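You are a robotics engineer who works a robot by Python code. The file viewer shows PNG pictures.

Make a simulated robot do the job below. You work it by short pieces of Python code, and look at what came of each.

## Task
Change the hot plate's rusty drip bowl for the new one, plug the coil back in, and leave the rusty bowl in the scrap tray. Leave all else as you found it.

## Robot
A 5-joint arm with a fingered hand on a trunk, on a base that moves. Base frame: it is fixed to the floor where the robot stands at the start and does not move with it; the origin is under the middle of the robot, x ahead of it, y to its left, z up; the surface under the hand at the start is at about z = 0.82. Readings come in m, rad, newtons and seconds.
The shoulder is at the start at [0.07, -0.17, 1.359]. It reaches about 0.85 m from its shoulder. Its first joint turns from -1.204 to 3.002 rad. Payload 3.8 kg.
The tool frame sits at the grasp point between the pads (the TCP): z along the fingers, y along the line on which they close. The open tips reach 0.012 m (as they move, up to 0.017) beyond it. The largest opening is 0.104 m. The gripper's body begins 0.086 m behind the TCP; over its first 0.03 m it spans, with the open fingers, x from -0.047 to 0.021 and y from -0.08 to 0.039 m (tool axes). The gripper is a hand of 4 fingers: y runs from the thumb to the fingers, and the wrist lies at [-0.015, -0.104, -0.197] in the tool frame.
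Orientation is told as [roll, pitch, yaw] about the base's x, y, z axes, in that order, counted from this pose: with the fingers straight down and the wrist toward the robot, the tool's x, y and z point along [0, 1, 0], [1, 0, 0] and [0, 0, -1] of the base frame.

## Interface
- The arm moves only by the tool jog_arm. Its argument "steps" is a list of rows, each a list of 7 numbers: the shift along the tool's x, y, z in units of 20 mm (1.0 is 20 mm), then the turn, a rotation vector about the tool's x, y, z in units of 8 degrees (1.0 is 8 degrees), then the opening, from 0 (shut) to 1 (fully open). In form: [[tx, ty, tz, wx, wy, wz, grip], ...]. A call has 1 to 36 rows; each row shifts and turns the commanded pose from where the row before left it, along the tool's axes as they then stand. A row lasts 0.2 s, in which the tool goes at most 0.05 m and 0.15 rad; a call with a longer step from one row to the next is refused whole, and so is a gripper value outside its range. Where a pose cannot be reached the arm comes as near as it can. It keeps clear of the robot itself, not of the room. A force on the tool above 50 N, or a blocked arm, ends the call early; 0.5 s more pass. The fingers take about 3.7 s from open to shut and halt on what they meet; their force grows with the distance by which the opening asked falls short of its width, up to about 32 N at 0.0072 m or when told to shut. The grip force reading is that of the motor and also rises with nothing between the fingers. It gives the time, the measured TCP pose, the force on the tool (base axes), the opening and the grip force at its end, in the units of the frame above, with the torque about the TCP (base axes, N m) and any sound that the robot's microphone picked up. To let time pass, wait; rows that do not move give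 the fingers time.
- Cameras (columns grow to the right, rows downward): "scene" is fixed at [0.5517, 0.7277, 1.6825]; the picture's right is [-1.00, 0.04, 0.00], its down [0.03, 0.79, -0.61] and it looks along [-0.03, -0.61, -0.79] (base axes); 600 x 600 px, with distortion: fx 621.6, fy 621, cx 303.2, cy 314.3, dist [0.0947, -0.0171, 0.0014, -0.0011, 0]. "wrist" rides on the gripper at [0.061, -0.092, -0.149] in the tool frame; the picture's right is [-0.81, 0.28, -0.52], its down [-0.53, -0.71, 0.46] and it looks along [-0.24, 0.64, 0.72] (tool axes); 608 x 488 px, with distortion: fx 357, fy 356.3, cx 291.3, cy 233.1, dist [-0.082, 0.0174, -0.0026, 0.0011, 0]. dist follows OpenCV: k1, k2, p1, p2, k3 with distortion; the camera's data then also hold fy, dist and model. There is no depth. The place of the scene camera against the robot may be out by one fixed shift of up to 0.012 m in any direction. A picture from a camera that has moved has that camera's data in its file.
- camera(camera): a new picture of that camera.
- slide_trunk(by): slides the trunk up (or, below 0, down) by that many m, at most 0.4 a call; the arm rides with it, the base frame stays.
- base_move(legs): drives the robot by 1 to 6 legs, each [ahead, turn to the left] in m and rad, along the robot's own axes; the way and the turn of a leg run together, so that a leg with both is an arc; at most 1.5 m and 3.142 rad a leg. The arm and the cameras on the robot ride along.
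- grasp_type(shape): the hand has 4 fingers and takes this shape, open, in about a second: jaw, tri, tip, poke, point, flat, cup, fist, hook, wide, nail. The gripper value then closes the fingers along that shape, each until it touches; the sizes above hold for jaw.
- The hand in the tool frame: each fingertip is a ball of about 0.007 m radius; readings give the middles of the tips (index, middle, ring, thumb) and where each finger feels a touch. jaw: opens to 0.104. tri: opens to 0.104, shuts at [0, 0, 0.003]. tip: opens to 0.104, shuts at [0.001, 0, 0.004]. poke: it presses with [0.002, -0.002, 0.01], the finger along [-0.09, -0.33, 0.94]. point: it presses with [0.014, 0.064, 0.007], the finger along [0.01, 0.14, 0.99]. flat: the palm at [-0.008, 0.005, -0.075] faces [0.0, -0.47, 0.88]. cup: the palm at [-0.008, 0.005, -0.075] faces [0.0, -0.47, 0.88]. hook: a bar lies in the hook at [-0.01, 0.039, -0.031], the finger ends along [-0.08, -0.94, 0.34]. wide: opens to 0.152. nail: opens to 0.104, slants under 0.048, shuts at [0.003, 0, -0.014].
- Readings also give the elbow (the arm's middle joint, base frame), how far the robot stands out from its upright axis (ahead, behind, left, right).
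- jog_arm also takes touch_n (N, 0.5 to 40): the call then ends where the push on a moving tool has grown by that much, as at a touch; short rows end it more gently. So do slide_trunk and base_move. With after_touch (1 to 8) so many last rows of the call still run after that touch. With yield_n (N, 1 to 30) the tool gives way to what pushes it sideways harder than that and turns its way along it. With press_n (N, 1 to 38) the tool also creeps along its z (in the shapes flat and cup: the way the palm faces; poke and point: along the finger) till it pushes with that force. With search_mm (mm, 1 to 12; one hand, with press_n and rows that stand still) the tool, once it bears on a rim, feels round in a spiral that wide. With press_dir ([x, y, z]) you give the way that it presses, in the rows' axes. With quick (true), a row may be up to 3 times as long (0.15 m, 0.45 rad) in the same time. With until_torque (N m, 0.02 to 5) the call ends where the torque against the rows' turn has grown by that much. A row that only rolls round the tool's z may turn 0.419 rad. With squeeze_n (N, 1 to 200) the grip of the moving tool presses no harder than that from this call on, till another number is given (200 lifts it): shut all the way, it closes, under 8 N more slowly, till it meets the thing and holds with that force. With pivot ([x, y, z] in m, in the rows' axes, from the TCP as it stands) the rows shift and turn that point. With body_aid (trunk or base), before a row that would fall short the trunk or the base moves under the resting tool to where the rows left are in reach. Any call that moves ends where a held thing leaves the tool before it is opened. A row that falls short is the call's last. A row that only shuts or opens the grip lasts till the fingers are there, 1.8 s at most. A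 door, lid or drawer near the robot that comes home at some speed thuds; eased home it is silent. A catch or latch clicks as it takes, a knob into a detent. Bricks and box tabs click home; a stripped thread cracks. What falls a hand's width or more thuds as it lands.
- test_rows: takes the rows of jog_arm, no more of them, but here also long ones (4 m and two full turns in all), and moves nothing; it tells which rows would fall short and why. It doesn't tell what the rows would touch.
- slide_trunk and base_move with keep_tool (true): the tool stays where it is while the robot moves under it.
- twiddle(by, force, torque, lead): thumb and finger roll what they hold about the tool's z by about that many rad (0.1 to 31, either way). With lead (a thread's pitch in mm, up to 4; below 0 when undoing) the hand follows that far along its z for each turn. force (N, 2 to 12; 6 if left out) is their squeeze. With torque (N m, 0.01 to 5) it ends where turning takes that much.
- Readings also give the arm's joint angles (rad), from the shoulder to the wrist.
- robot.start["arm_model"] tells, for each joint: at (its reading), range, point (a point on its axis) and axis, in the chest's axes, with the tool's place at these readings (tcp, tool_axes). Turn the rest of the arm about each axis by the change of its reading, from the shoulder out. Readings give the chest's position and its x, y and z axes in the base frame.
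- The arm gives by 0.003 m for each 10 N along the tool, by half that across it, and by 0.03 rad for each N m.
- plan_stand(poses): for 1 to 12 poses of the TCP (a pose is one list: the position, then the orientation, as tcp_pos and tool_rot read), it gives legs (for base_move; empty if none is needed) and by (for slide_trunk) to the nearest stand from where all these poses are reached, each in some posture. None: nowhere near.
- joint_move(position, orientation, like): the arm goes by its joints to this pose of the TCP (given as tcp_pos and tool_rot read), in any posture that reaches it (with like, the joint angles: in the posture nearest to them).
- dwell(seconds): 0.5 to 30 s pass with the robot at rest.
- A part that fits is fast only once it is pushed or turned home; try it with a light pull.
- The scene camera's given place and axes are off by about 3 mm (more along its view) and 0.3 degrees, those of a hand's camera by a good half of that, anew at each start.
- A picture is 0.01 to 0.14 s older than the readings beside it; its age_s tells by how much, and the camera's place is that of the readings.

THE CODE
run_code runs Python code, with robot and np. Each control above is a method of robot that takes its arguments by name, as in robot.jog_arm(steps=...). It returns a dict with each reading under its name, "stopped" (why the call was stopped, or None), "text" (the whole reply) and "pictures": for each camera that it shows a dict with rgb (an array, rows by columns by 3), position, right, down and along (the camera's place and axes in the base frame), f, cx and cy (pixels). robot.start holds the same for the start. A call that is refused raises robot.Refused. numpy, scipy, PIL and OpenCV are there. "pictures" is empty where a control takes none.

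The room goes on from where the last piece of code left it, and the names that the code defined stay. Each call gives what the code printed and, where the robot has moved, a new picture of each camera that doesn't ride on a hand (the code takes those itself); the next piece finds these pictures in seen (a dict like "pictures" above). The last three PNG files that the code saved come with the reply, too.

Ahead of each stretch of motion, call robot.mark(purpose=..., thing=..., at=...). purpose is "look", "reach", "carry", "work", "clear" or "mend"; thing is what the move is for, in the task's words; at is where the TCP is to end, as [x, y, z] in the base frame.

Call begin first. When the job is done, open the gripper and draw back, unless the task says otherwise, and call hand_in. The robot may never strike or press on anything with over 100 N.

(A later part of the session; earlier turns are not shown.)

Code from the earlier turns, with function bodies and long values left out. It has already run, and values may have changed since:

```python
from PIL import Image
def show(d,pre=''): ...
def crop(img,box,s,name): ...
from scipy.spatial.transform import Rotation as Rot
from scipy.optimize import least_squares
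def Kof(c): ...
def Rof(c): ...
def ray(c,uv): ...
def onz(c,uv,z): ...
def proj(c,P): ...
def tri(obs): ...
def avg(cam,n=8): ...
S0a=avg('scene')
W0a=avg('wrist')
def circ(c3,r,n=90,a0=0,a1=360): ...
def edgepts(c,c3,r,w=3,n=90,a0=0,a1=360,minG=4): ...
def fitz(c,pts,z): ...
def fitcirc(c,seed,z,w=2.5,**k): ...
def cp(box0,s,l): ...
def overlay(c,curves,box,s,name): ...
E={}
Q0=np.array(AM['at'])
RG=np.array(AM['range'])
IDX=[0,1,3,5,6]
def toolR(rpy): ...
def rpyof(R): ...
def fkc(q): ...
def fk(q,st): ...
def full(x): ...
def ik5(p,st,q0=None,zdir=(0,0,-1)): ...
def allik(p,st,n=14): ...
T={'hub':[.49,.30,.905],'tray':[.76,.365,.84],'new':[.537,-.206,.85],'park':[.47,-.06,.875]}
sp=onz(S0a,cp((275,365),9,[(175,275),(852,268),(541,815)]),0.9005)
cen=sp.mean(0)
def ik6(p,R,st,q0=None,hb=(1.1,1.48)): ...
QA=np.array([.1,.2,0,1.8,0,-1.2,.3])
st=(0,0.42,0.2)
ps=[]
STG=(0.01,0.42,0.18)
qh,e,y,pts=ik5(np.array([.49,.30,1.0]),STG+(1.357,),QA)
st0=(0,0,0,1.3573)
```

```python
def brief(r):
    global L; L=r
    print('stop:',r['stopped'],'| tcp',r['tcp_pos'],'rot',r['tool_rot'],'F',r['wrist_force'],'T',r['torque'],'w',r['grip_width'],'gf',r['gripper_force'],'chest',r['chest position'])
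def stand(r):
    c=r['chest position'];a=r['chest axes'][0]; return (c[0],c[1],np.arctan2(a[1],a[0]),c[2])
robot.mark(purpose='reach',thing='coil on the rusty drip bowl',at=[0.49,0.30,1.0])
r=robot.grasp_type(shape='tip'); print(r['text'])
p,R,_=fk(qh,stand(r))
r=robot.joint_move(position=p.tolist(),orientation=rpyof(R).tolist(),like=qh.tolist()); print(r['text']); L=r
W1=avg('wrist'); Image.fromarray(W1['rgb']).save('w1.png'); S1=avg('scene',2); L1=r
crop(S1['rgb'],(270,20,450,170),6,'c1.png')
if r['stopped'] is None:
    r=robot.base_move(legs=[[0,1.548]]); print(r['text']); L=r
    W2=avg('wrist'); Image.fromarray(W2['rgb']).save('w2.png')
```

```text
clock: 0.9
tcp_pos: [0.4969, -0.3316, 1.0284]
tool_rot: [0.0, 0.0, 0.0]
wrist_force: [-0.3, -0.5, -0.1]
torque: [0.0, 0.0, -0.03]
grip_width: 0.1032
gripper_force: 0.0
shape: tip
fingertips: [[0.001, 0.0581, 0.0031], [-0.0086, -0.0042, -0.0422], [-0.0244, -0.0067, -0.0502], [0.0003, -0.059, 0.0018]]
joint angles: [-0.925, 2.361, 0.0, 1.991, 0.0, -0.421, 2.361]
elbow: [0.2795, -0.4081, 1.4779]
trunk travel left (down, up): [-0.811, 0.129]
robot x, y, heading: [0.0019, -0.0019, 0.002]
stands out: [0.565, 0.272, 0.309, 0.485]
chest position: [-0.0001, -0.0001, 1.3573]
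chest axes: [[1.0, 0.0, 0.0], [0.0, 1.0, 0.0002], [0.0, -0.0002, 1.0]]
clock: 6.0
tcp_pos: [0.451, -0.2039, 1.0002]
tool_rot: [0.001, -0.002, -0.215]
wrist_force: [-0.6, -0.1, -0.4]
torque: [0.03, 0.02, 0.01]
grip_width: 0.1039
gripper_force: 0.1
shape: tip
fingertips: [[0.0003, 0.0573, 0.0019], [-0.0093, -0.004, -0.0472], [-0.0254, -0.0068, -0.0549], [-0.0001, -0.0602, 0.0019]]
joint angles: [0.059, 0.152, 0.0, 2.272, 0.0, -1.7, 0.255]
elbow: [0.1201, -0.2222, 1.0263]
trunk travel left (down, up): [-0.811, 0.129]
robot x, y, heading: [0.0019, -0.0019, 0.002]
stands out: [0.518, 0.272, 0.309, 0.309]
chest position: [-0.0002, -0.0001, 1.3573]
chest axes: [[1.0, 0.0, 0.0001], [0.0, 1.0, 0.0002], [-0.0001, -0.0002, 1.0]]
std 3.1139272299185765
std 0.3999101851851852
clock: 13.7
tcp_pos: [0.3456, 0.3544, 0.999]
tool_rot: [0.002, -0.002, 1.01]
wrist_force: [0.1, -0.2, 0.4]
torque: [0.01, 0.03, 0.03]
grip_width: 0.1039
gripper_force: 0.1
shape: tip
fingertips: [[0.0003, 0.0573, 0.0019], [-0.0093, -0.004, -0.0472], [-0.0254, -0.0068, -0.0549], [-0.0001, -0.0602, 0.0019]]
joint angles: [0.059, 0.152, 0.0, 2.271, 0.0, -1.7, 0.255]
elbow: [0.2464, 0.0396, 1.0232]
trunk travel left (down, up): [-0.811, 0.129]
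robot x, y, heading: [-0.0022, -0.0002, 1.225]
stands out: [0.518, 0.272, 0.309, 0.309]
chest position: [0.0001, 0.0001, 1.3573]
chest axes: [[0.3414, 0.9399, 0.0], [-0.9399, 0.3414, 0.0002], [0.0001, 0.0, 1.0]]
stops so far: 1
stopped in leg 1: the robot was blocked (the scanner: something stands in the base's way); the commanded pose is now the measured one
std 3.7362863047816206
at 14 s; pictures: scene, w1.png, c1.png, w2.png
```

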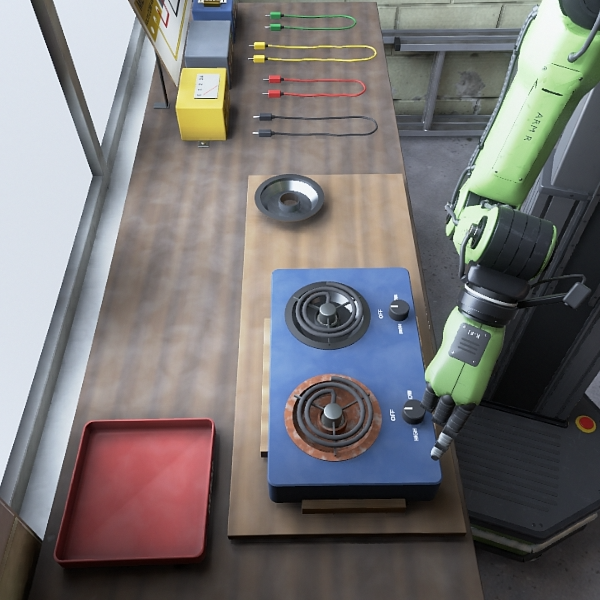

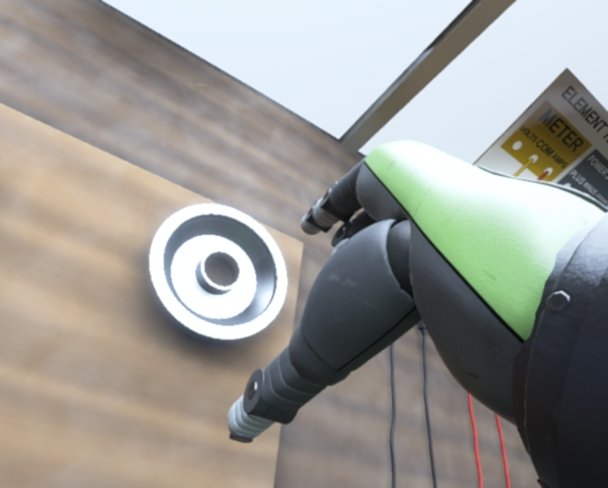

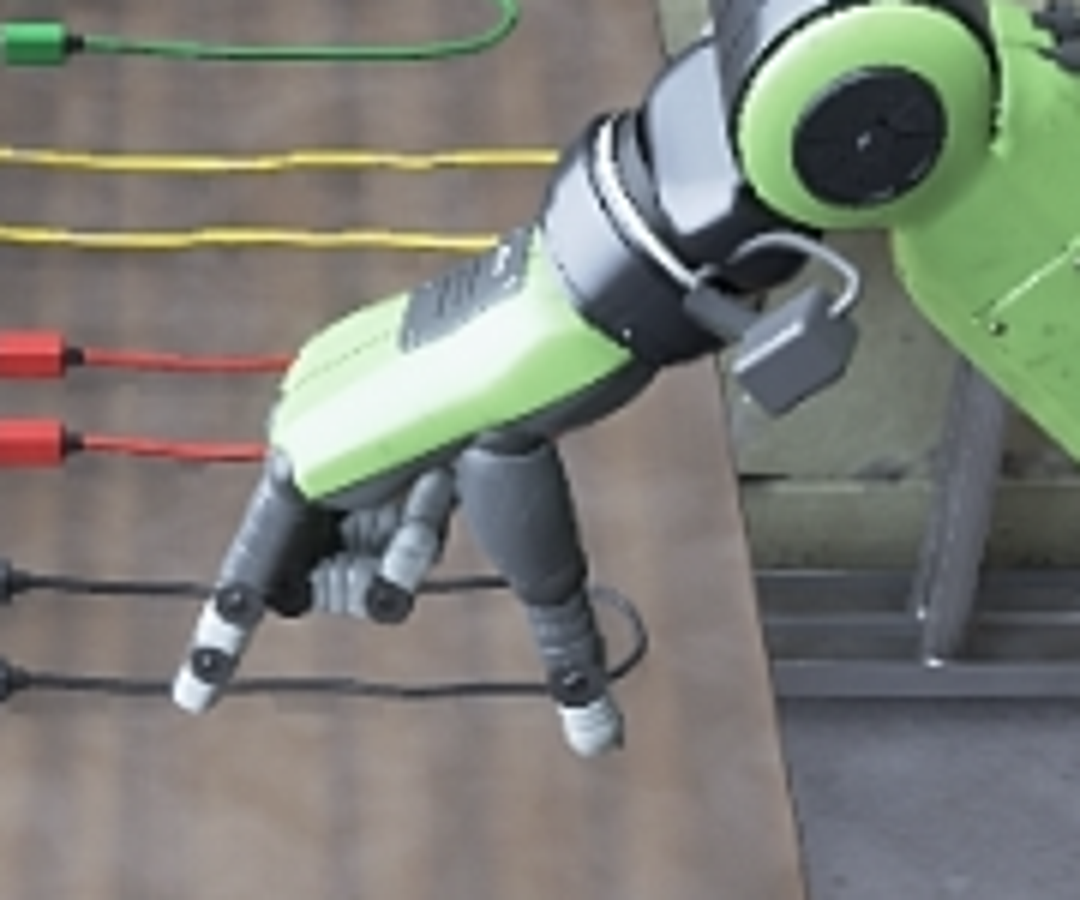

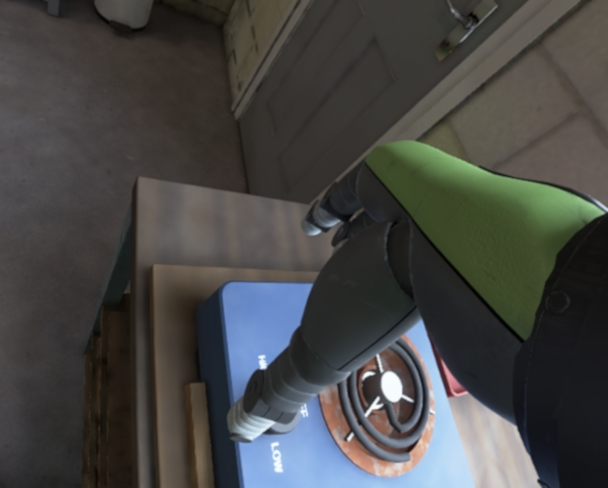

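```python
def gam(im,g=.5): return (255*(im.astype(float)/255)**g).astype(np.uint8)
S2=avg('scene',4); L2=L
crop(gam(W2['rgb']),(0,150,260,488),3,'c1.png')
crop(gam(S2['rgb']),(400,300,600,600),4,'c2.png')
crop(W2['rgb'],(305,325,455,485),7,'c3.png')
print(onz(W2,[(138,177),(133,480)],.82))
for z in (0,.15,.3,.5): print(onz(W2,[(85,350),(83,485)],z))
```

```text
std 0.6035312082693798
[[0.3099 0.5503 0.82  ]
 [0.2975 0.2718 0.82  ]]
[[0.3157 0.5325 0.    ]
 [0.3121 0.1977 0.    ]]
[[0.3064 0.5032 0.15  ]
 [0.3032 0.2121 0.15  ]]
[[0.2971 0.4739 0.3   ]
 [0.2944 0.2265 0.3   ]]
[[0.2847 0.4348 0.5   ]
 [0.2826 0.2457 0.5   ]]
at 14 s; pictures: c1.png, c2.png, c3.png
```

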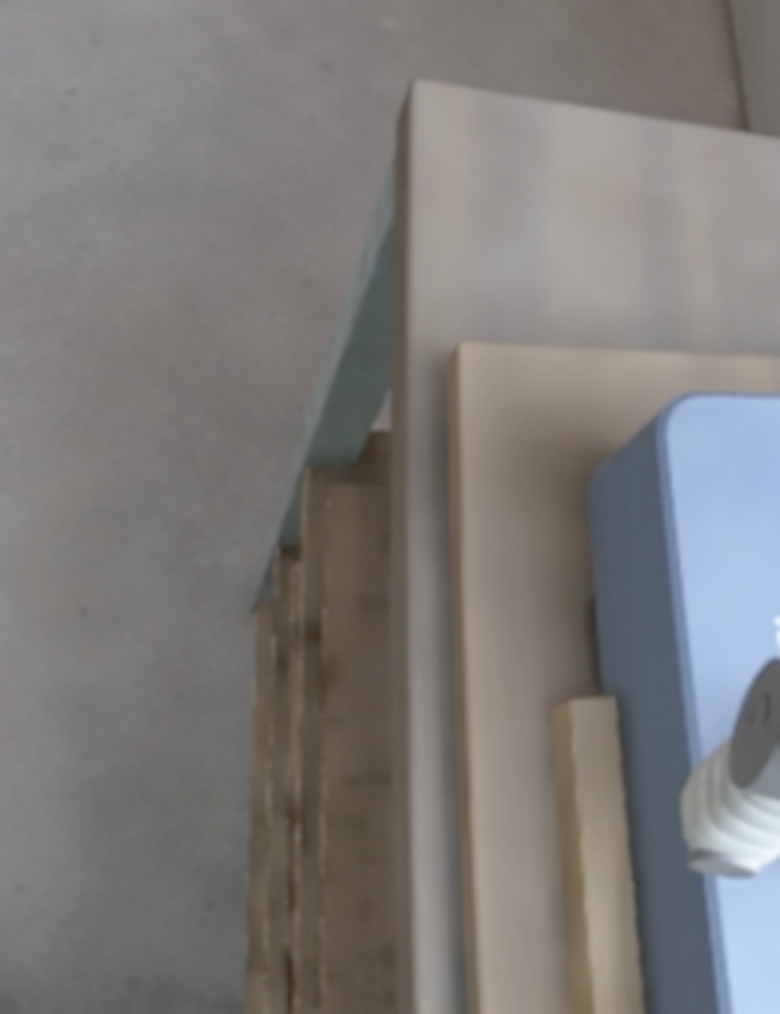

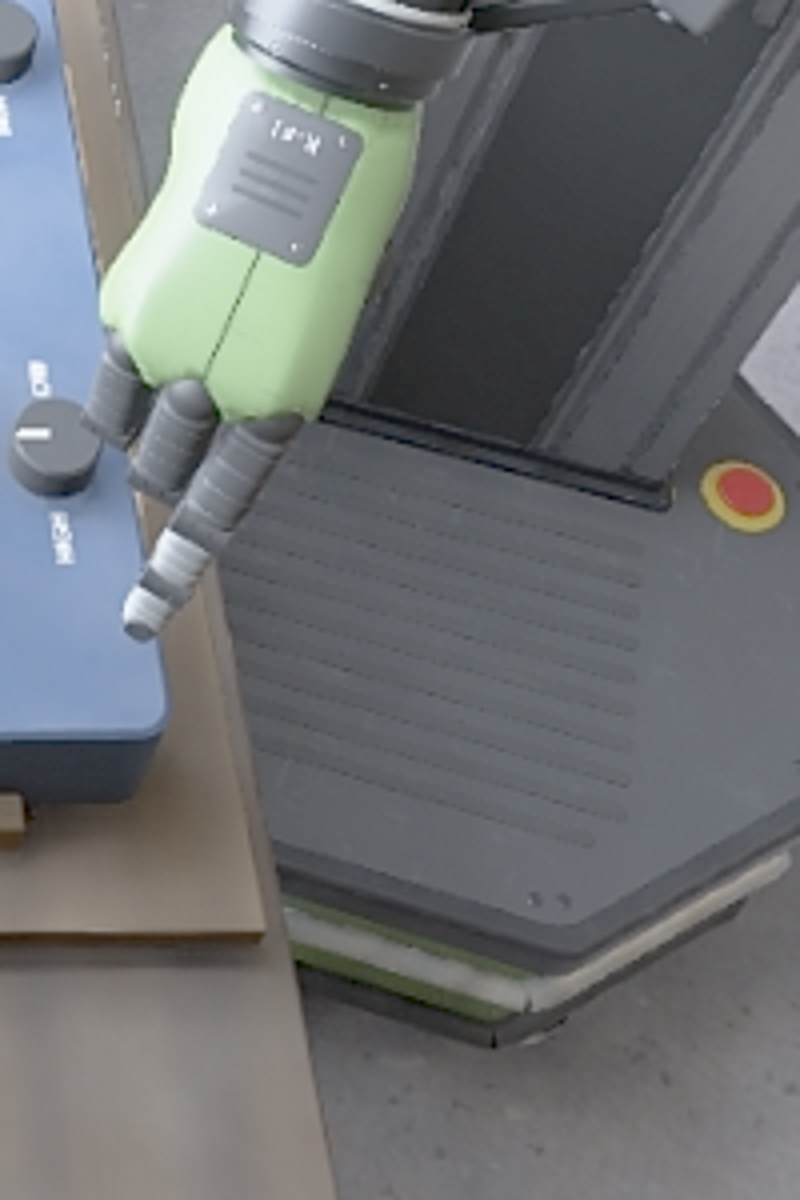

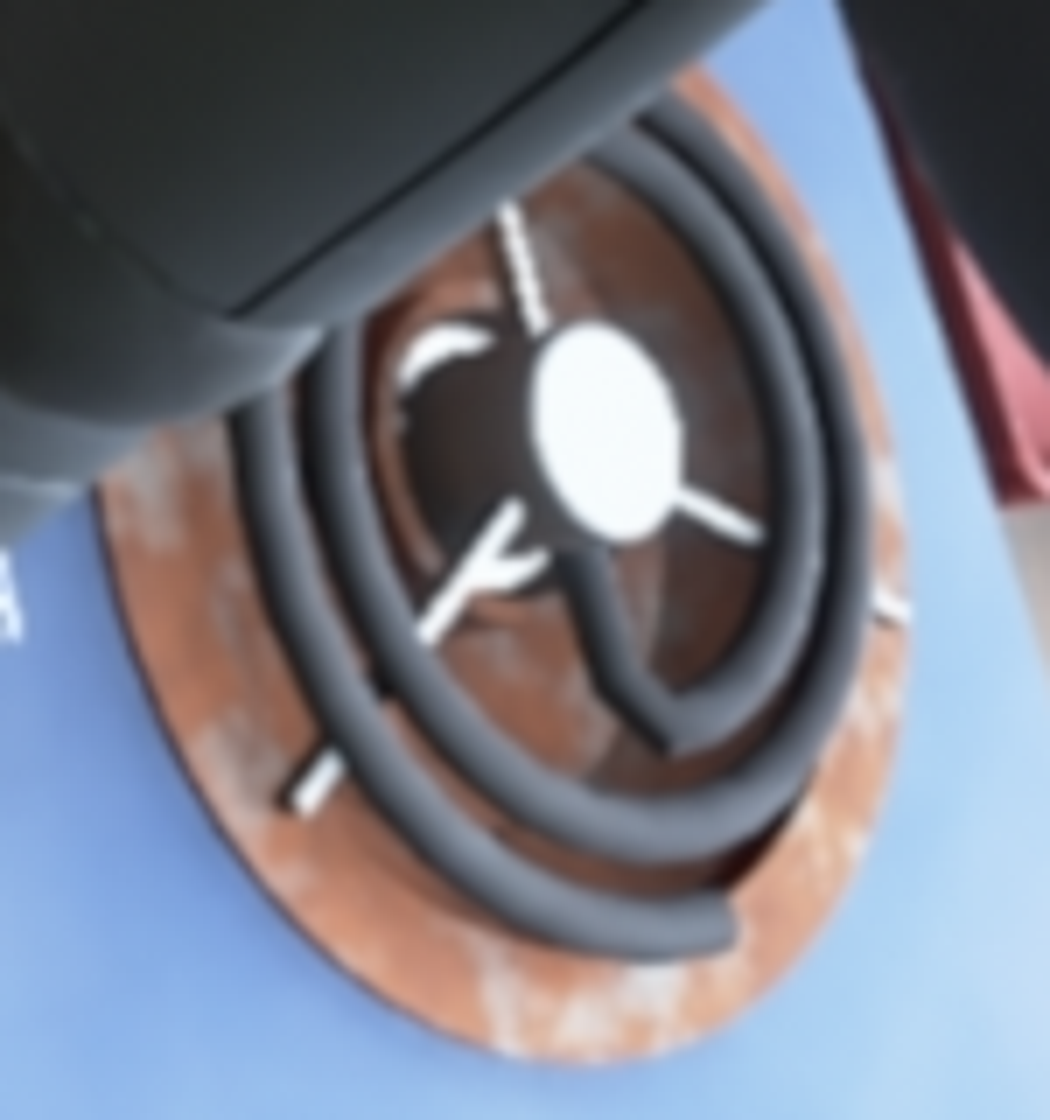

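```python
Rb=Rot.from_euler('z',-1.2225).as_matrix()
for z in (.03,.08): print((onz(S2,cp((400,300),4,[(495,1045),(742,915)]),z)@Rb.T))
print((onz(S2,cp((400,300),4,[(570,955),(800,830)]),.24)@Rb.T))
print(onz(S0a,cp((400,300),4,[(325,1000),(602,985),(460,1053)]),.1))
half=np.array([(.245,.15),(.11,.28),(.1,.309),(-.1,.309),(-.272,.16)]); FP=np.r_[half,half*[1,-1]]
def simlegs(s,legs):
    x,y,t=s
    for d,a in legs:
        m=9
        for i in range(100):
            t+=a/200;x+=d/100*np.cos(t);y+=d/100*np.sin(t);t+=a/200
            P=FP@np.array([[np.cos(t),np.sin(t)],[-np.sin(t),np.cos(t)]])+[x,y]
            m=min(m,(0.308+0.012*P[:,1]-P[:,0]).min())
        print((d,a),round(x,3),round(y,3),round(t,3),'min clr',round(m,3))
simlegs((0,0,1.2225),[(0,0),(-.14,0),(.13,.46),(.295,0),(.175,-1.5)])
print(tri([(W2,cp((305,325),7,[(606,431)])[0]),(S2,cp((275,365),9,[(522,415)])[0])]))
```

```text
[[0.2299 0.1106 0.03  ]
 [0.0962 0.254  0.03  ]]
[[0.2493 0.099  0.08  ]
 [0.1197 0.2381 0.08  ]]
[[0.2487 0.0979 0.24  ]
 [0.1334 0.2174 0.24  ]]
[[ 0.0948  0.2456  0.1   ]
 [-0.0754  0.2406  0.1   ]
 [ 0.0211  0.278   0.1   ]]
(0, 0) 0.0 0.0 1.222 min clr -0.017
(-0.14, 0) -0.048 -0.132 1.222 min clr -0.016
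(0.13, 0.46) -0.033 -0.004 1.682 min clr 0.021
(0.295, 0) -0.065 0.29 1.682 min clr 0.022
(0.175, -1.5) 0.029 0.417 0.182 min clr 0.014
(array([0.493 , 0.2996, 0.9127]), [array([-1. , -0.9]), array([-0.3, -0.7])])
at 14 s; pictures: none, as the robot has not moved
```

```python
def endlegs(s,legs):
    x,y,t=s
    for d,a in legs:
        k=np.sinc(a/2/np.pi); x+=d*k*np.cos(t+a/2);y+=d*k*np.sin(t+a/2);t+=a
    return np.array([x,y,t])
legs=[(-.16,0),(.12,.48)]
simlegs((0,0,1.2225),legs+[(.33,0),(.165,-1.52)])
robot.mark(purpose='reach',thing='coil on the rusty drip bowl',at=[0.49,0.30,1.0])
r=robot.base_move(legs=[list(l) for l in legs]); brief(r); s=stand(r); print(s)
if r['stopped'] is None:
    G=np.array([0.008,0.418,0.18]); a=G[2]-s[2]
    x=least_squares(lambda x:(endlegs(s[:3],[(x[0],0),(x[1],a)])-G)[:2],[.3,.16]).x; print(x)
    lg=[[float(x[0]),0],[float(x[1]),float(a)]]; simlegs(s[:3],lg)
    if 0.1<x[1]<0.25:
        r=robot.base_move(legs=lg); brief(r); print(r['text']); print(stand(r))
W3=avg('wrist'); S3=avg('scene',4); L3=L; Image.fromarray(W3['rgb']).save('w1.png')
```

```text
(-0.16, 0) -0.055 -0.15 1.222 min clr -0.016
(0.12, 0.48) -0.042 -0.032 1.702 min clr 0.029
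(0.33, 0) -0.085 0.295 1.702 min clr 0.03
(0.165, -1.52) 0.003 0.416 0.182 min clr 0.041
stop: None | tcp [0.1008, 0.4427, 1.0004] rot [0.0, -0.001, 1.488] F [-0.3, -0.3, 0.4] T [-0.01, 0.02, -0.02] w 0.1039 gf 0.0 chest [-0.0413, -0.0323, 1.3588]
(-0.0413, -0.0323, np.float64(1.7020724844394466), 1.3588)
[0.3268 0.1725]
(0.3267666370048449, 0) -0.084 0.292 1.702 min clr 0.029
(0.17251168372701553, -1.5220724844394466) 0.008 0.418 0.18 min clr 0.036
stop: None | tcp [0.4868, 0.2983, 0.9996] rot [0.002, 0.0, -0.038] F [0.5, 0.0, -0.2] T [-0.01, 0.0, 0.0] w 0.1039 gf 0.0 chest [0.0068, 0.4214, 1.358]
clock: 22.8
tcp_pos: [0.4868, 0.2983, 0.9996]
tool_rot: [0.002, 0.0, -0.038]
wrist_force: [0.5, 0.0, -0.2]
torque: [-0.01, 0.0, 0.0]
grip_width: 0.1039
gripper_force: 0.0
shape: tip
fingertips: [[0.0003, 0.0573, 0.0019], [-0.0093, -0.004, -0.0472], [-0.0254, -0.0068, -0.0549], [-0.0001, -0.0602, 0.0019]]
joint angles: [0.059, 0.152, 0.0, 2.271, 0.0, -1.698, 0.255]
elbow: [0.1615, 0.2255, 1.0225]
trunk travel left (down, up): [-0.811, 0.129]
robot x, y, heading: [0.0096, 0.4216, 0.175]
stands out: [0.518, 0.272, 0.309, 0.309]
chest position: [0.0068, 0.4214, 1.358]
chest axes: [[0.9846, 0.1749, 0.0003], [-0.1749, 0.9846, 0.0001], [-0.0003, -0.0001, 1.0]]
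stops so far: 1
(0.0068, 0.4214, np.float64(0.17580178857350262), 1.358)
std 4.768125068722485
std 0.6037166773047812
at 23 s; pictures: scene, w1.png
```

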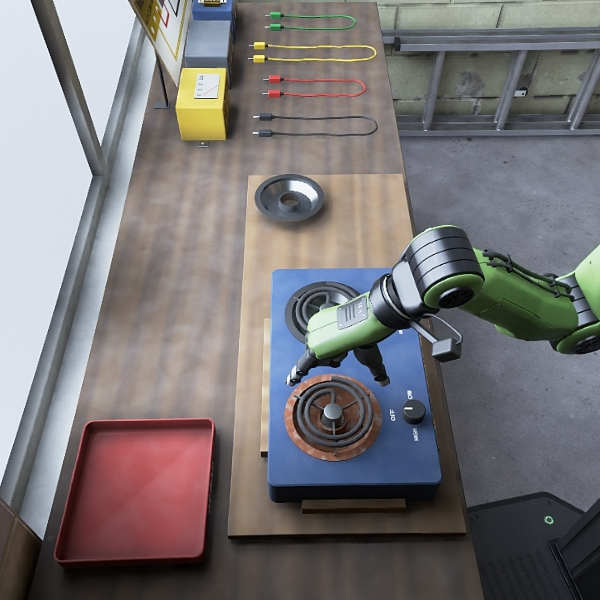

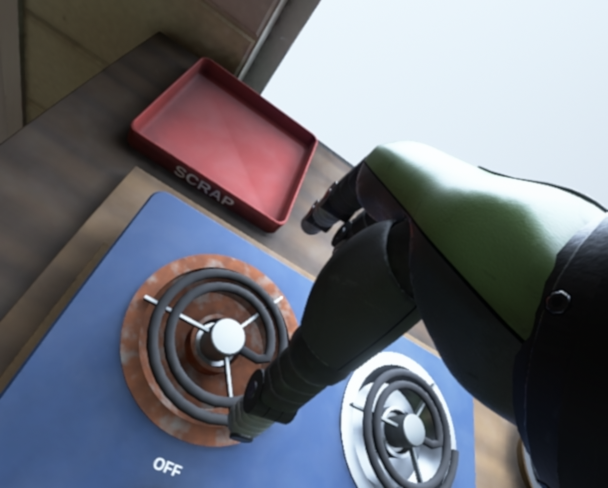

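```python
crop(W3['rgb'],(110,240,310,460),5,'c1.png')
OBS=[] # (cam, iswrist, circle name, pts)
def addobs(c,isw,nm,c3,r,w=2.5,**k):
    pts=edgepts(c,c3,r,w,**k); x,e=fitz(c,pts,c3[2]); pts=edgepts(c,[x[0],x[1],c3[2]],x[2],1.3,**k); x,e=fitz(c,pts,c3[2]); print(nm,isw,x,round(e,5),len(pts)); OBS.append((c,isw,nm,pts)); return x
for nm,k in (('n_out','w_out'),('n_in','w_in'),('n_floor','w_floor'),('n_hole','w_hole')): OBS.append((W0a,1,nm,E[k]))
OBS+= [(S0a,0,'n_out',E['s_out']),(S0a,0,'r_out',E['rusty']),(S0a,0,'hub',E['hub']),(S0a,0,'o_out',E['other'])]
addobs(W1,1,'n_out',[.537,-.2064,.86],.069,4);addobs(W1,1,'n_in',[.537,-.2064,.86],.0565,4);addobs(W1,1,'n_floor',[.537,-.2064,.839],.0445,4);addobs(W1,1,'n_hole',[.537,-.2064,.8535],.0177,2)
x2=addobs(W2,1,'hub',onz(W2,cp((305,325),7,[(606,431)]),.911)[0],.0128,2)
x3=addobs(W3,1,'hub',onz(W3,[(228,336)],.911)[0],.0128,2)
x4=addobs(W2,1,'r_out',[x2[0],x2[1],.90],.069,4,a0=170,a1=375)
x5=addobs(W3,1,'r_out',[x3[0],x3[1],.90],.069,4,a0=-45,a1=200)
x6=addobs(W3,1,'o_hub',onz(W3,[(414,429)],.911)[0],.0128,2)
x7=addobs(W3,1,'o_out',[x6[0],x6[1],.90],.069,4,a0=-60,a1=150)
overlay(W3,[circ([x[0],x[1],z],x[2]) for x,z in ((x3,.911),(x5,.9),(x6,.911),(x7,.9))],(100,230,480,488),3,'c2.png')
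def tips(r): return np.array(r['tcp_pos'])+np.array(r['fingertips'])@toolR(r['tool_rot']).T
def ball(c,p,r=.007):
    a=np.linspace(0,6.28,24); d=p-np.array(c['position']); d/=np.linalg.norm(d); u=np.cross(d,[0,0,1.]);u/=np.linalg.norm(u);v=np.cross(d,u); return p+r*(np.outer(np.cos(a),u)+np.outer(np.sin(a),v))
overlay(S3,[ball(S3,p) for p in tips(L3)[[0,3]]],(275,340,405,420),8,'c3.png')
```

```text
n_out 1 [ 0.5375 -0.2089  0.0691] 0.00011 90
n_in 1 [ 0.5372 -0.209   0.0568] 0.00014 90
n_floor 1 [ 0.5369 -0.2086  0.0447] 0.00013 90
n_hole 1 [ 0.5376 -0.209   0.0176] 0.00011 89
hub 1 [0.4961 0.2987 0.013 ] 0.00011 90
hub 1 [0.4921 0.2976 0.0126] 4e-05 89
r_out 1 [0.4945 0.2988 0.0695] 0.00011 82
r_out 1 [0.4911 0.2979 0.0695] 7e-05 88
o_hub 1 [0.4873 0.113  0.0128] 0.00023 87
o_out 1 [0.4863 0.1141 0.0698] 0.00011 75
at 23 s; pictures: c1.png, c2.png, c3.png
```

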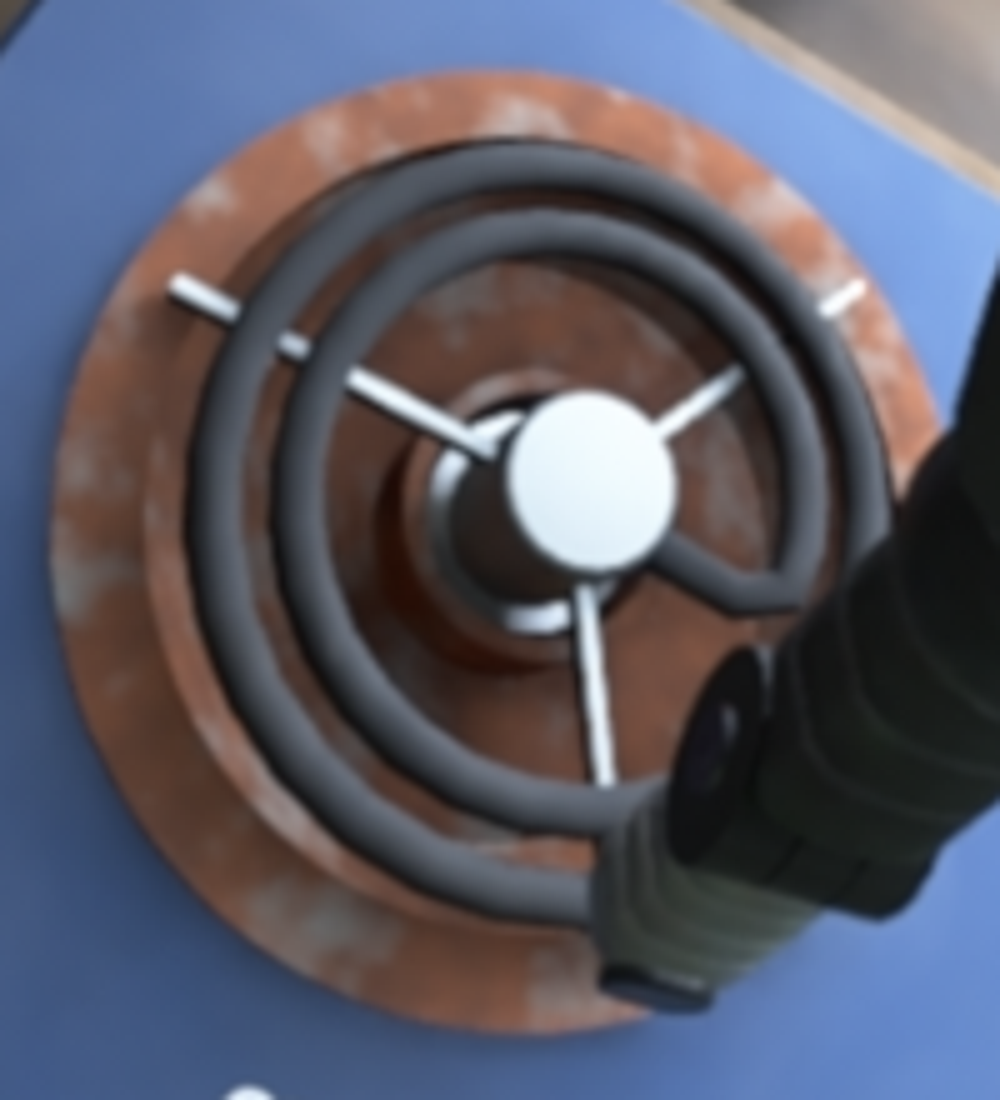

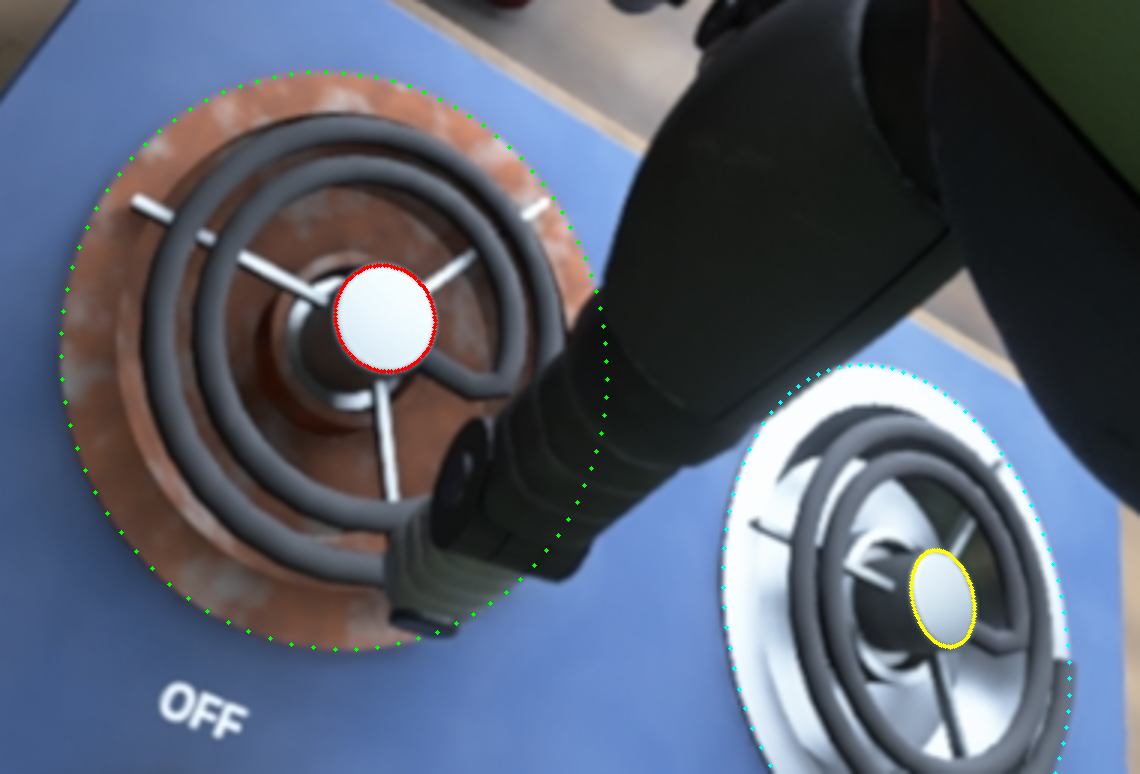

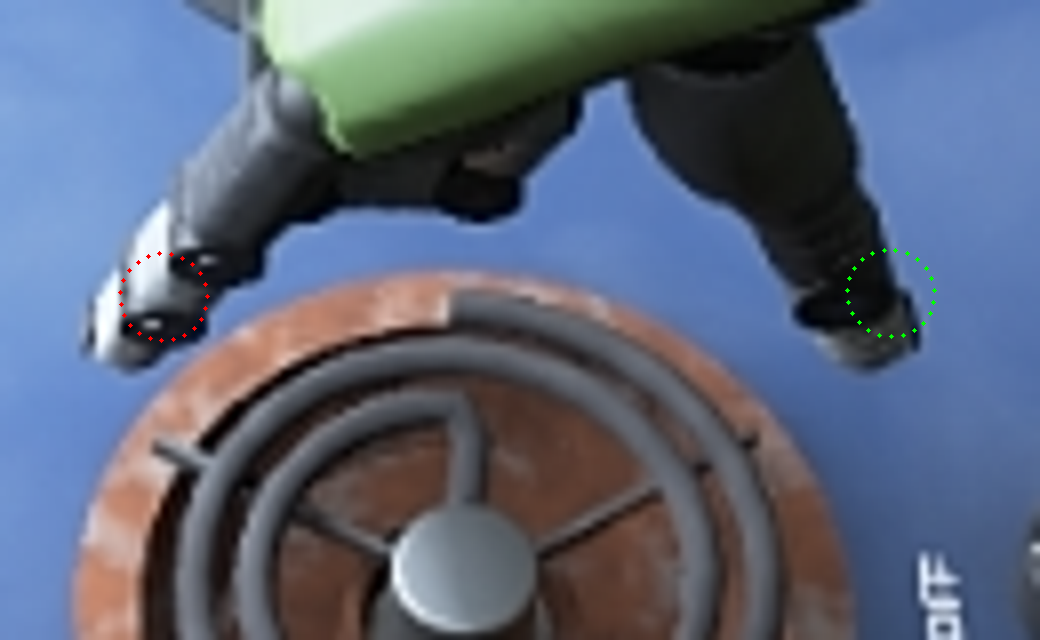

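```python
def corr(c,d):
    c2=dict(c); R=Rof(c); c2['position']=np.array(c['position'])+d[:3]@R
    R2=Rot.from_rotvec(d[3:]).as_matrix()@R; c2['right'],c2['down'],c2['along']=R2; return c2
overlay(W1,[ball(W1,p) for p in tips(L1)[[0,3]]],(200,170,380,470),4,'c1.png')
overlay(S1,[ball(S1,p) for p in tips(L1)[[0,3]]],(285,100,395,160),10,'c2.png')
overlay(S2,[ball(S2,p) for p in tips(L2)[[0]]],(410,420,470,475),12,'c3.png')
```

```text
at 23 s; pictures: c1.png, c2.png, c3.png
```

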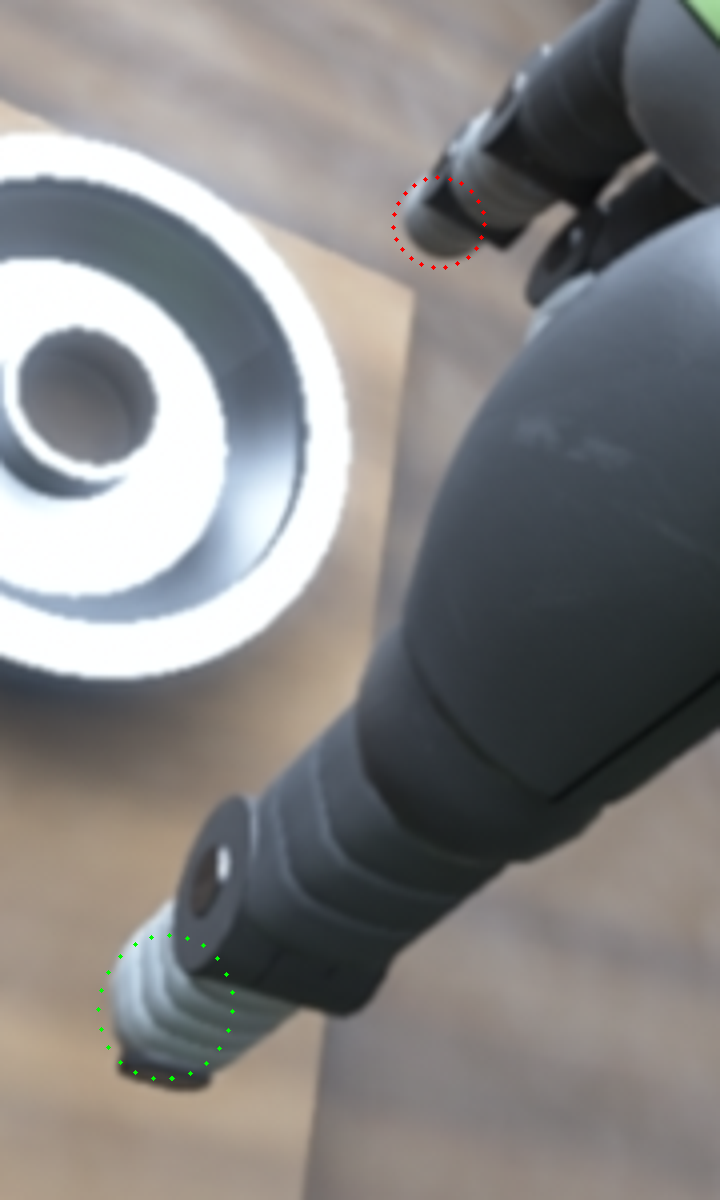

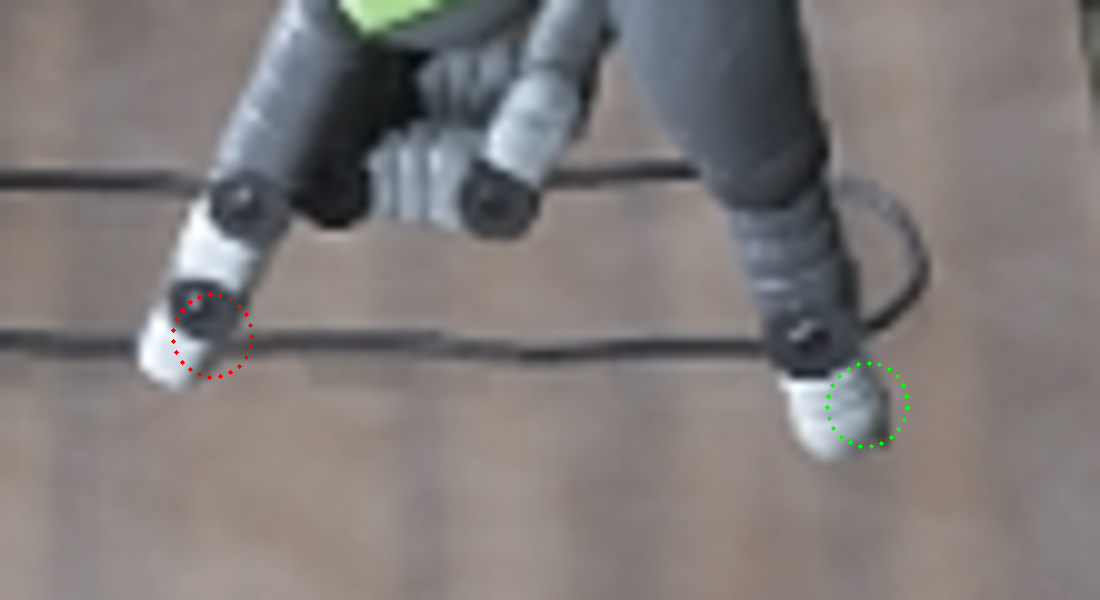

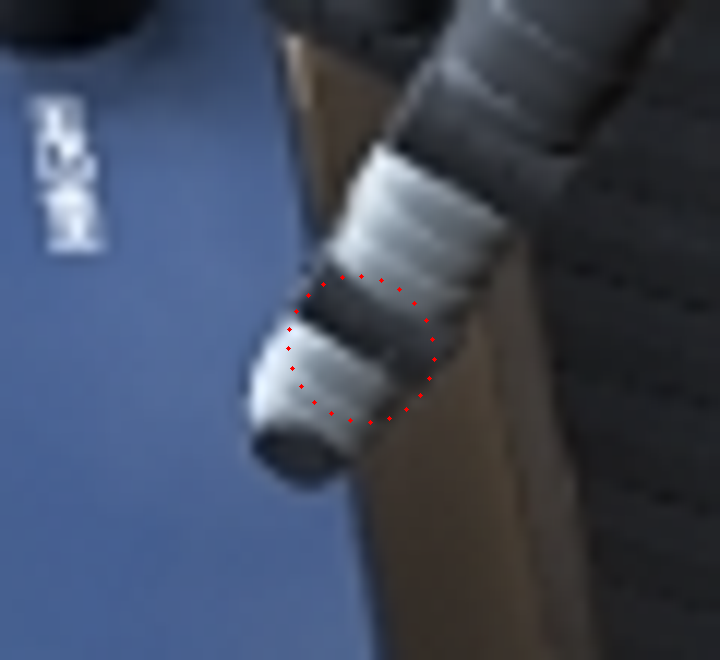

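```python
TIPOBS=[(W1,1,tips(L1)[0],cp((200,170),4,[(441,219)])[0],.7),(W1,1,tips(L1)[3],cp((200,170),4,[(176,1007)])[0],1.2),
(S1,0,tips(L1)[0],cp((285,100),10,[(174,353)])[0],.5),(S1,0,tips(L1)[3],cp((285,100),10,[(838,419)])[0],.5),
(S2,0,tips(L2)[0],cp((410,420),12,[(313,402)])[0],.7),
(S3,0,tips(L3)[0],cp((275,340),8,[(131,329)])[0],.6),(S3,0,tips(L3)[3],cp((275,340),8,[(864,326)])[0],.6)]
GUESS={'n_out':(.86,.069),'n_in':(.86,.0567),'n_floor':(.839,.0447),'n_hole':(.8535,.0176),'r_out':(.9,.069),'hub':(.911,.0126),'o_out':(.9,.069),'o_hub':(.911,.0126)}
def grp(nm): return 0 if nm[0]=='n' else 2 if nm[0]=='o' else 1
def BA():
    names=list(GUESS); cams=[]
    for c,w,nm,pts in OBS:
        if w and not any(c is k for k in cams): cams.append(c)
    x0=np.r_[np.zeros(12),[.537,-.207,.491,.298,.486,.114],np.array([GUESS[n] for n in names]).ravel(),np.zeros(6*len(cams))]
    o=18+2*len(names)
    def f(x):
        res=[x[:3]/.0018,x[3:6]/.003,x[6:9]/.007,x[9:12]/.005,(x[o:].reshape(-1,6)/([.0005]*3+[.0015]*3)).ravel()]
        P={n:x[18+2*i:20+2*i] for i,n in enumerate(names)}
        for c,w,nm,pts in OBS:
            if w:
                j=[c is k for k in cams].index(True); cc=corr(c,x[:6]+x[o+6*j:o+6*j+6])
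            else: cc=corr(c,x[6:12])
            z,r=P[nm]; g=grp(nm); e=np.linalg.norm(onz(cc,pts,z)[:,:2]-x[12+2*g:14+2*g],axis=1)-r
            sg=.0003 if w else .0006; e=np.sign(e)*np.sqrt(np.log1p((e/sg/1.5)**2))*1.5; res.append(e*np.sqrt(8/90))
        for c,w,p,uv,sg in TIPOBS: res.append((proj(corr(c,x[:6] if w else x[6:12]),p)[0]-uv)/sg)
        res.append([(P['r_out'][0]-P['o_out'][0])/.0003,(P['hub'][0]-P['o_hub'][0])/.0003,(P['r_out'][1]-P['n_out'][1])/.0003])
        return np.concatenate(res)
    r=least_squares(f,x0,x_scale=.001); x=r.x; sd=np.sqrt(np.diag(np.linalg.inv(r.jac.T@r.jac)))
    print('cost',r.cost,'dw',x[:6],'ds',x[6:12]); print('centres',x[12:18],sd[12:18])
    for i,n in enumerate(names): print(n,x[18+2*i:20+2*i],sd[18+2*i:20+2*i])
    print(x[o:].reshape(-1,6))
    return x
X=BA(); DW=X[:6];DS=X[6:12]
```

```text
cost 36.03830342609922 dw [-0.0005  0.     -0.0005  0.0018 -0.0005 -0.0003] ds [ 0.0054 -0.0063  0.0031  0.0022  0.0004 -0.0025]
centres [ 0.5344 -0.207   0.488   0.2986  0.483   0.1187] [0.0006 0.0007 0.0004 0.0004 0.0005 0.0007]
n_out [0.8637 0.0681] [0.0009 0.0002]
n_in [0.8632 0.056 ] [0.0009 0.0002]
n_floor [0.8418 0.0442] [0.001  0.0001]
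n_hole [0.8574 0.0174] [0.0009 0.0001]
r_out [0.9059 0.068 ] [0.0009 0.0002]
hub [0.9181 0.0125] [0.0008 0.0001]
o_out [0.9059 0.0684] [0.0009 0.0002]
o_hub [0.9181 0.0125] [0.0009 0.0001]
[[ 0.      0.0001 -0.0001  0.0004  0.0003  0.0001]
 [-0.0003 -0.      0.0001  0.      0.0008 -0.    ]
 [-0.0001 -0.0002 -0.     -0.0003  0.      0.0003]
 [ 0.0006  0.0004 -0.0003  0.0008 -0.0017  0.    ]]
at 23 s; pictures: none, as the robot has not moved
```

```python
def mkrows(P,G,yaws=None,p0=None,R0_=None,verbose=True):
    p=np.array(L['tcp_pos'] if p0 is None else p0,float); R=toolR(L['tool_rot']) if R0_ is None else R0_; q=np.array(L['joint angles']); st=stand(L); rows=[]; emax=0
    G=np.broadcast_to(G,len(P))
    for i,(pt,g) in enumerate(zip(P,G)):
        pt=np.array(pt,float)
        if yaws is None: q,e,y,_=ik5(pt,st,q); emax=max(emax,e)
        else: y=np.broadcast_to(yaws,len(P))[i]
        Rn=toolR([0,0,y]); rows.append(list(R.T@(pt-p)/.02)+list(Rot.from_matrix(R.T@Rn).as_rotvec()/np.radians(8))+[float(g)]); p,R=pt,Rn
    rows=np.array(rows)
    if verbose: print('rows',len(rows),'ikerr',round(emax,4),'end yaw',round(y,3),'max step',np.linalg.norm(rows[:,:3],axis=1).max()*.02,np.linalg.norm(rows[:,3:6],axis=1).max()*np.radians(8))
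    return rows.tolist()
def ease(n): s=np.arange(1,n+1)/n; return s*s*(3-2*s)
def line(b,n,a=None):
    a=np.array(L['tcp_pos'] if a is None else a); return a+(np.array(b)-a)*ease(n)[:,None]
def wcam(n=6):
    ps=[robot.camera(camera='wrist')['pictures']['wrist'] for i in range(n)]; c=dict(ps[-1]); c['rgb']=np.mean([p['rgb'].astype(float) for p in ps],0).round().astype(np.uint8); c2=corr(c,DW); c2['raw']=c; return c2
def scam(n=3):
    ps=[robot.camera(camera='scene')['pictures']['scene'] for i in range(n)]; c=dict(ps[-1]); c['rgb']=np.mean([p['rgb'].astype(float) for p in ps],0).round().astype(np.uint8); c2=corr(c,DS); c2['raw']=c; return c2
HUB=np.array([.488,.2986,.918])
robot.mark(purpose='reach',thing='coil',at=[.488,.2986,.913])
rows=mkrows(line([.4875,.2986,.936],14),np.r_[np.linspace(.94,.31,12),.31,.31])
r=robot.jog_arm(steps=rows); brief(r); print(r['fingertips'],tips(r)[[0,3]])
W4=wcam();S4=scam();L4=L
overlay(W4,[circ(HUB,.0125,40),circ([.488,.2986,.906],.068)]+[ball(W4,p) for p in tips(L)[[0,3]]],(150,180,400,420),4,'c1.png')
overlay(S4,[circ(HUB,.0125,40)]+[ball(S4,p) for p in tips(L)[[0,3]]],(275,340,405,470),8,'c2.png')
```

```text
rows 14 ikerr 0.0 end yaw -0.011 max step 0.00676841523280463 0.004150237102956963
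stop: None | tcp [0.4878, 0.2995, 0.9359] rot [0.001, 0.002, -0.011] F [0.1, 0.4, 0.0] T [0.0, 0.02, -0.01] w 0.0329 gf 0.0 chest [0.0072, 0.4214, 1.358]
[[-0.0002, 0.0217, 0.0035], [-0.0093, -0.004, -0.0472], [-0.0254, -0.0068, -0.0549], [-0.0004, -0.0224, 0.0026]] [[0.5095 0.2991 0.9324]
 [0.4654 0.2993 0.9333]]
at 26 s; pictures: scene, c1.png, c2.png
```

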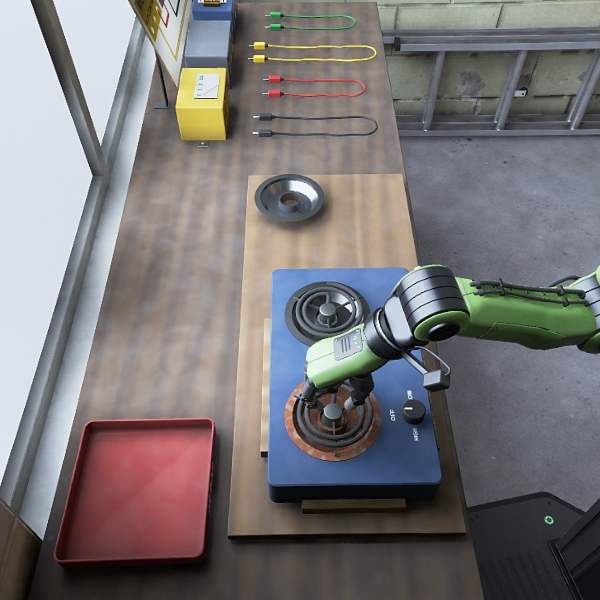

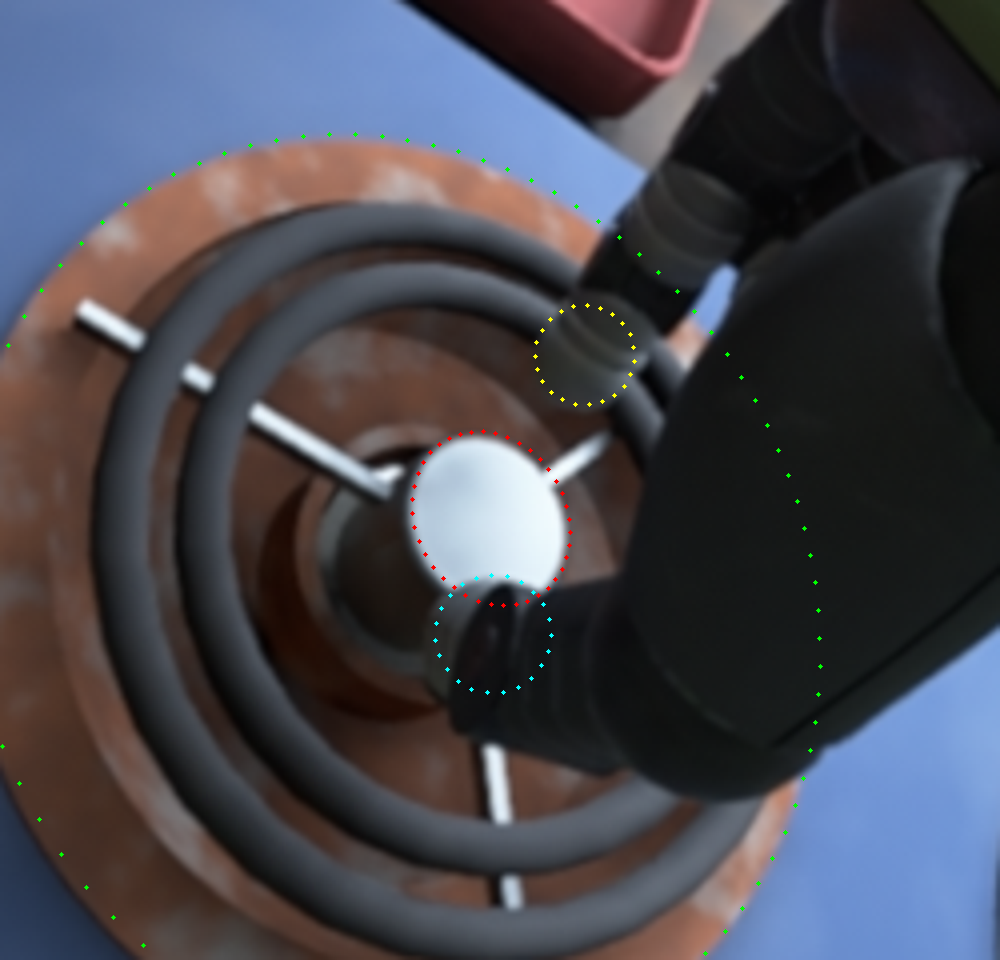

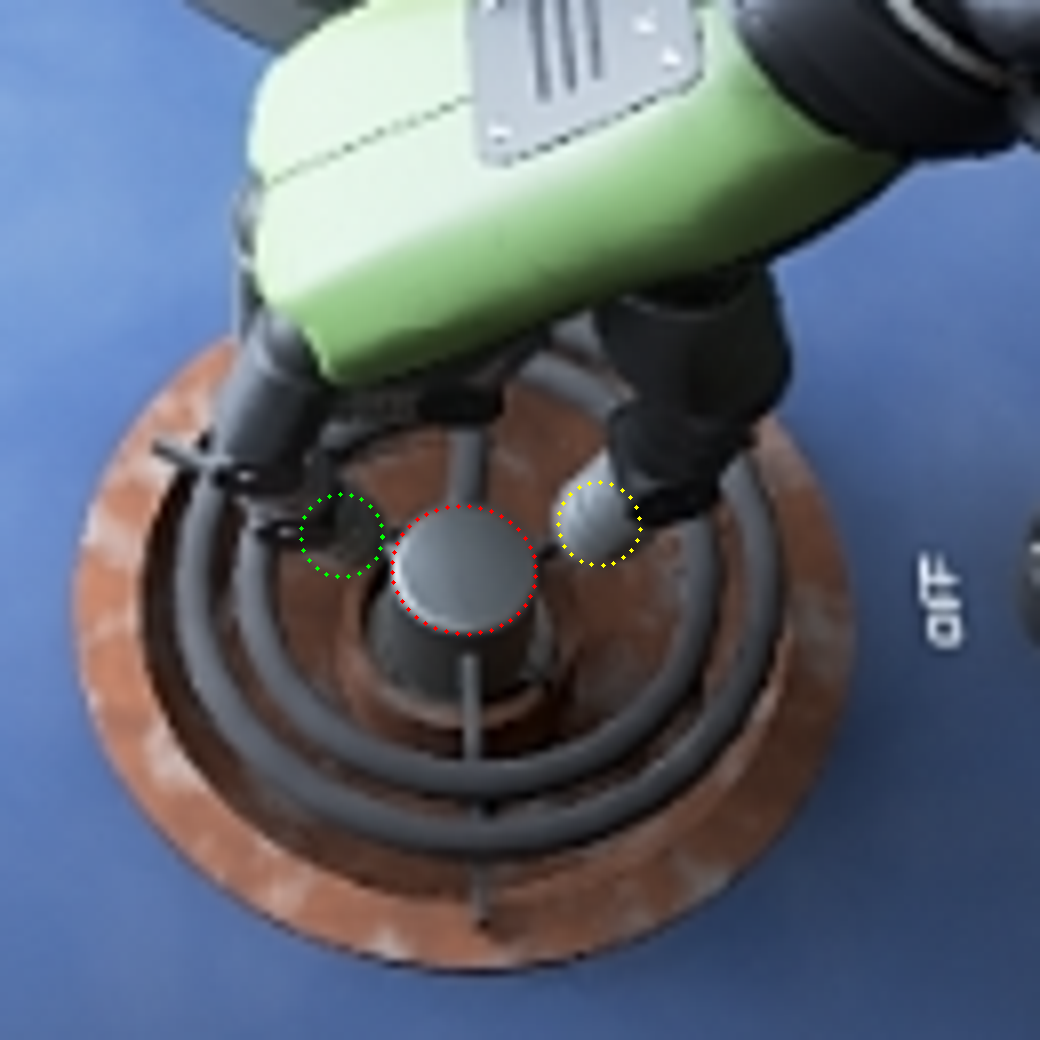

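```python
robot.mark(purpose='reach',thing='coil',at=[.4865,.2988,.915])
rows=mkrows(line([.4864,.2987,.915],8),.31)
r=robot.jog_arm(steps=rows,touch_n=2.5); brief(r); print(r['text']); print(tips(r)[[0,3]])
def look(curves=[],g=.7,wb=(150,180,400,420),sb=(275,340,405,470),balls=True):
    global W,S
    W=wcam();S=scam()
    for c,b,n in ((W,wb,'c1.png'),(S,sb,'c2.png')):
        cc=dict(c);cc['rgb']=gam(c['rgb'],g)
        overlay(cc,list(curves)+([ball(c,p) for p in tips(L)[[0,3]]] if balls else []),b,max(1,1040//(b[2]-b[0])),n)
look([circ(HUB,.0125,40)])
```

```text
rows 8 ikerr 0.0 end yaw -0.001 max step 0.003848512139101909 0.004193357846408157
stop: None | tcp [0.4859, 0.2977, 0.9157] rot [0.0, 0.0, -0.001] F [0.4, -0.4, -0.8] T [-0.01, 0.0, -0.01] w 0.0318 gf 0.1 chest [0.0071, 0.4214, 1.358]
clock: 27.9
tcp_pos: [0.4859, 0.2977, 0.9157]
tool_rot: [0.0, 0.0, -0.001]
wrist_force: [0.4, -0.4, -0.8]
torque: [-0.01, 0.0, -0.01]
grip_width: 0.0318
gripper_force: 0.1
shape: tip
fingertips: [[0.0002, 0.0231, 0.0044], [-0.0093, -0.004, -0.0472], [-0.0254, -0.0068, -0.0549], [-0.0004, -0.0235, 0.0027]]
joint angles: [-0.073, 0.14, 0.0, 2.079, 0.0, -1.372, 0.234]
elbow: [0.1195, 0.2206, 1.0205]
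joints allow a turn about the tool's z of: [0.0, 0.0]
trunk travel left (down, up): [-0.811, 0.129]
robot x, y, heading: [0.0096, 0.4216, 0.175]
stands out: [0.499, 0.272, 0.309, 0.309]
chest position: [0.0071, 0.4214, 1.358]
chest axes: [[0.9846, 0.1748, 0.0], [-0.1748, 0.9846, 0.0001], [0.0, -0.0001, 1.0]]
stops so far: 1
[[0.509  0.2979 0.9113]
 [0.4624 0.2973 0.913 ]]
at 28 s; pictures: scene, c1.png, c2.png
```

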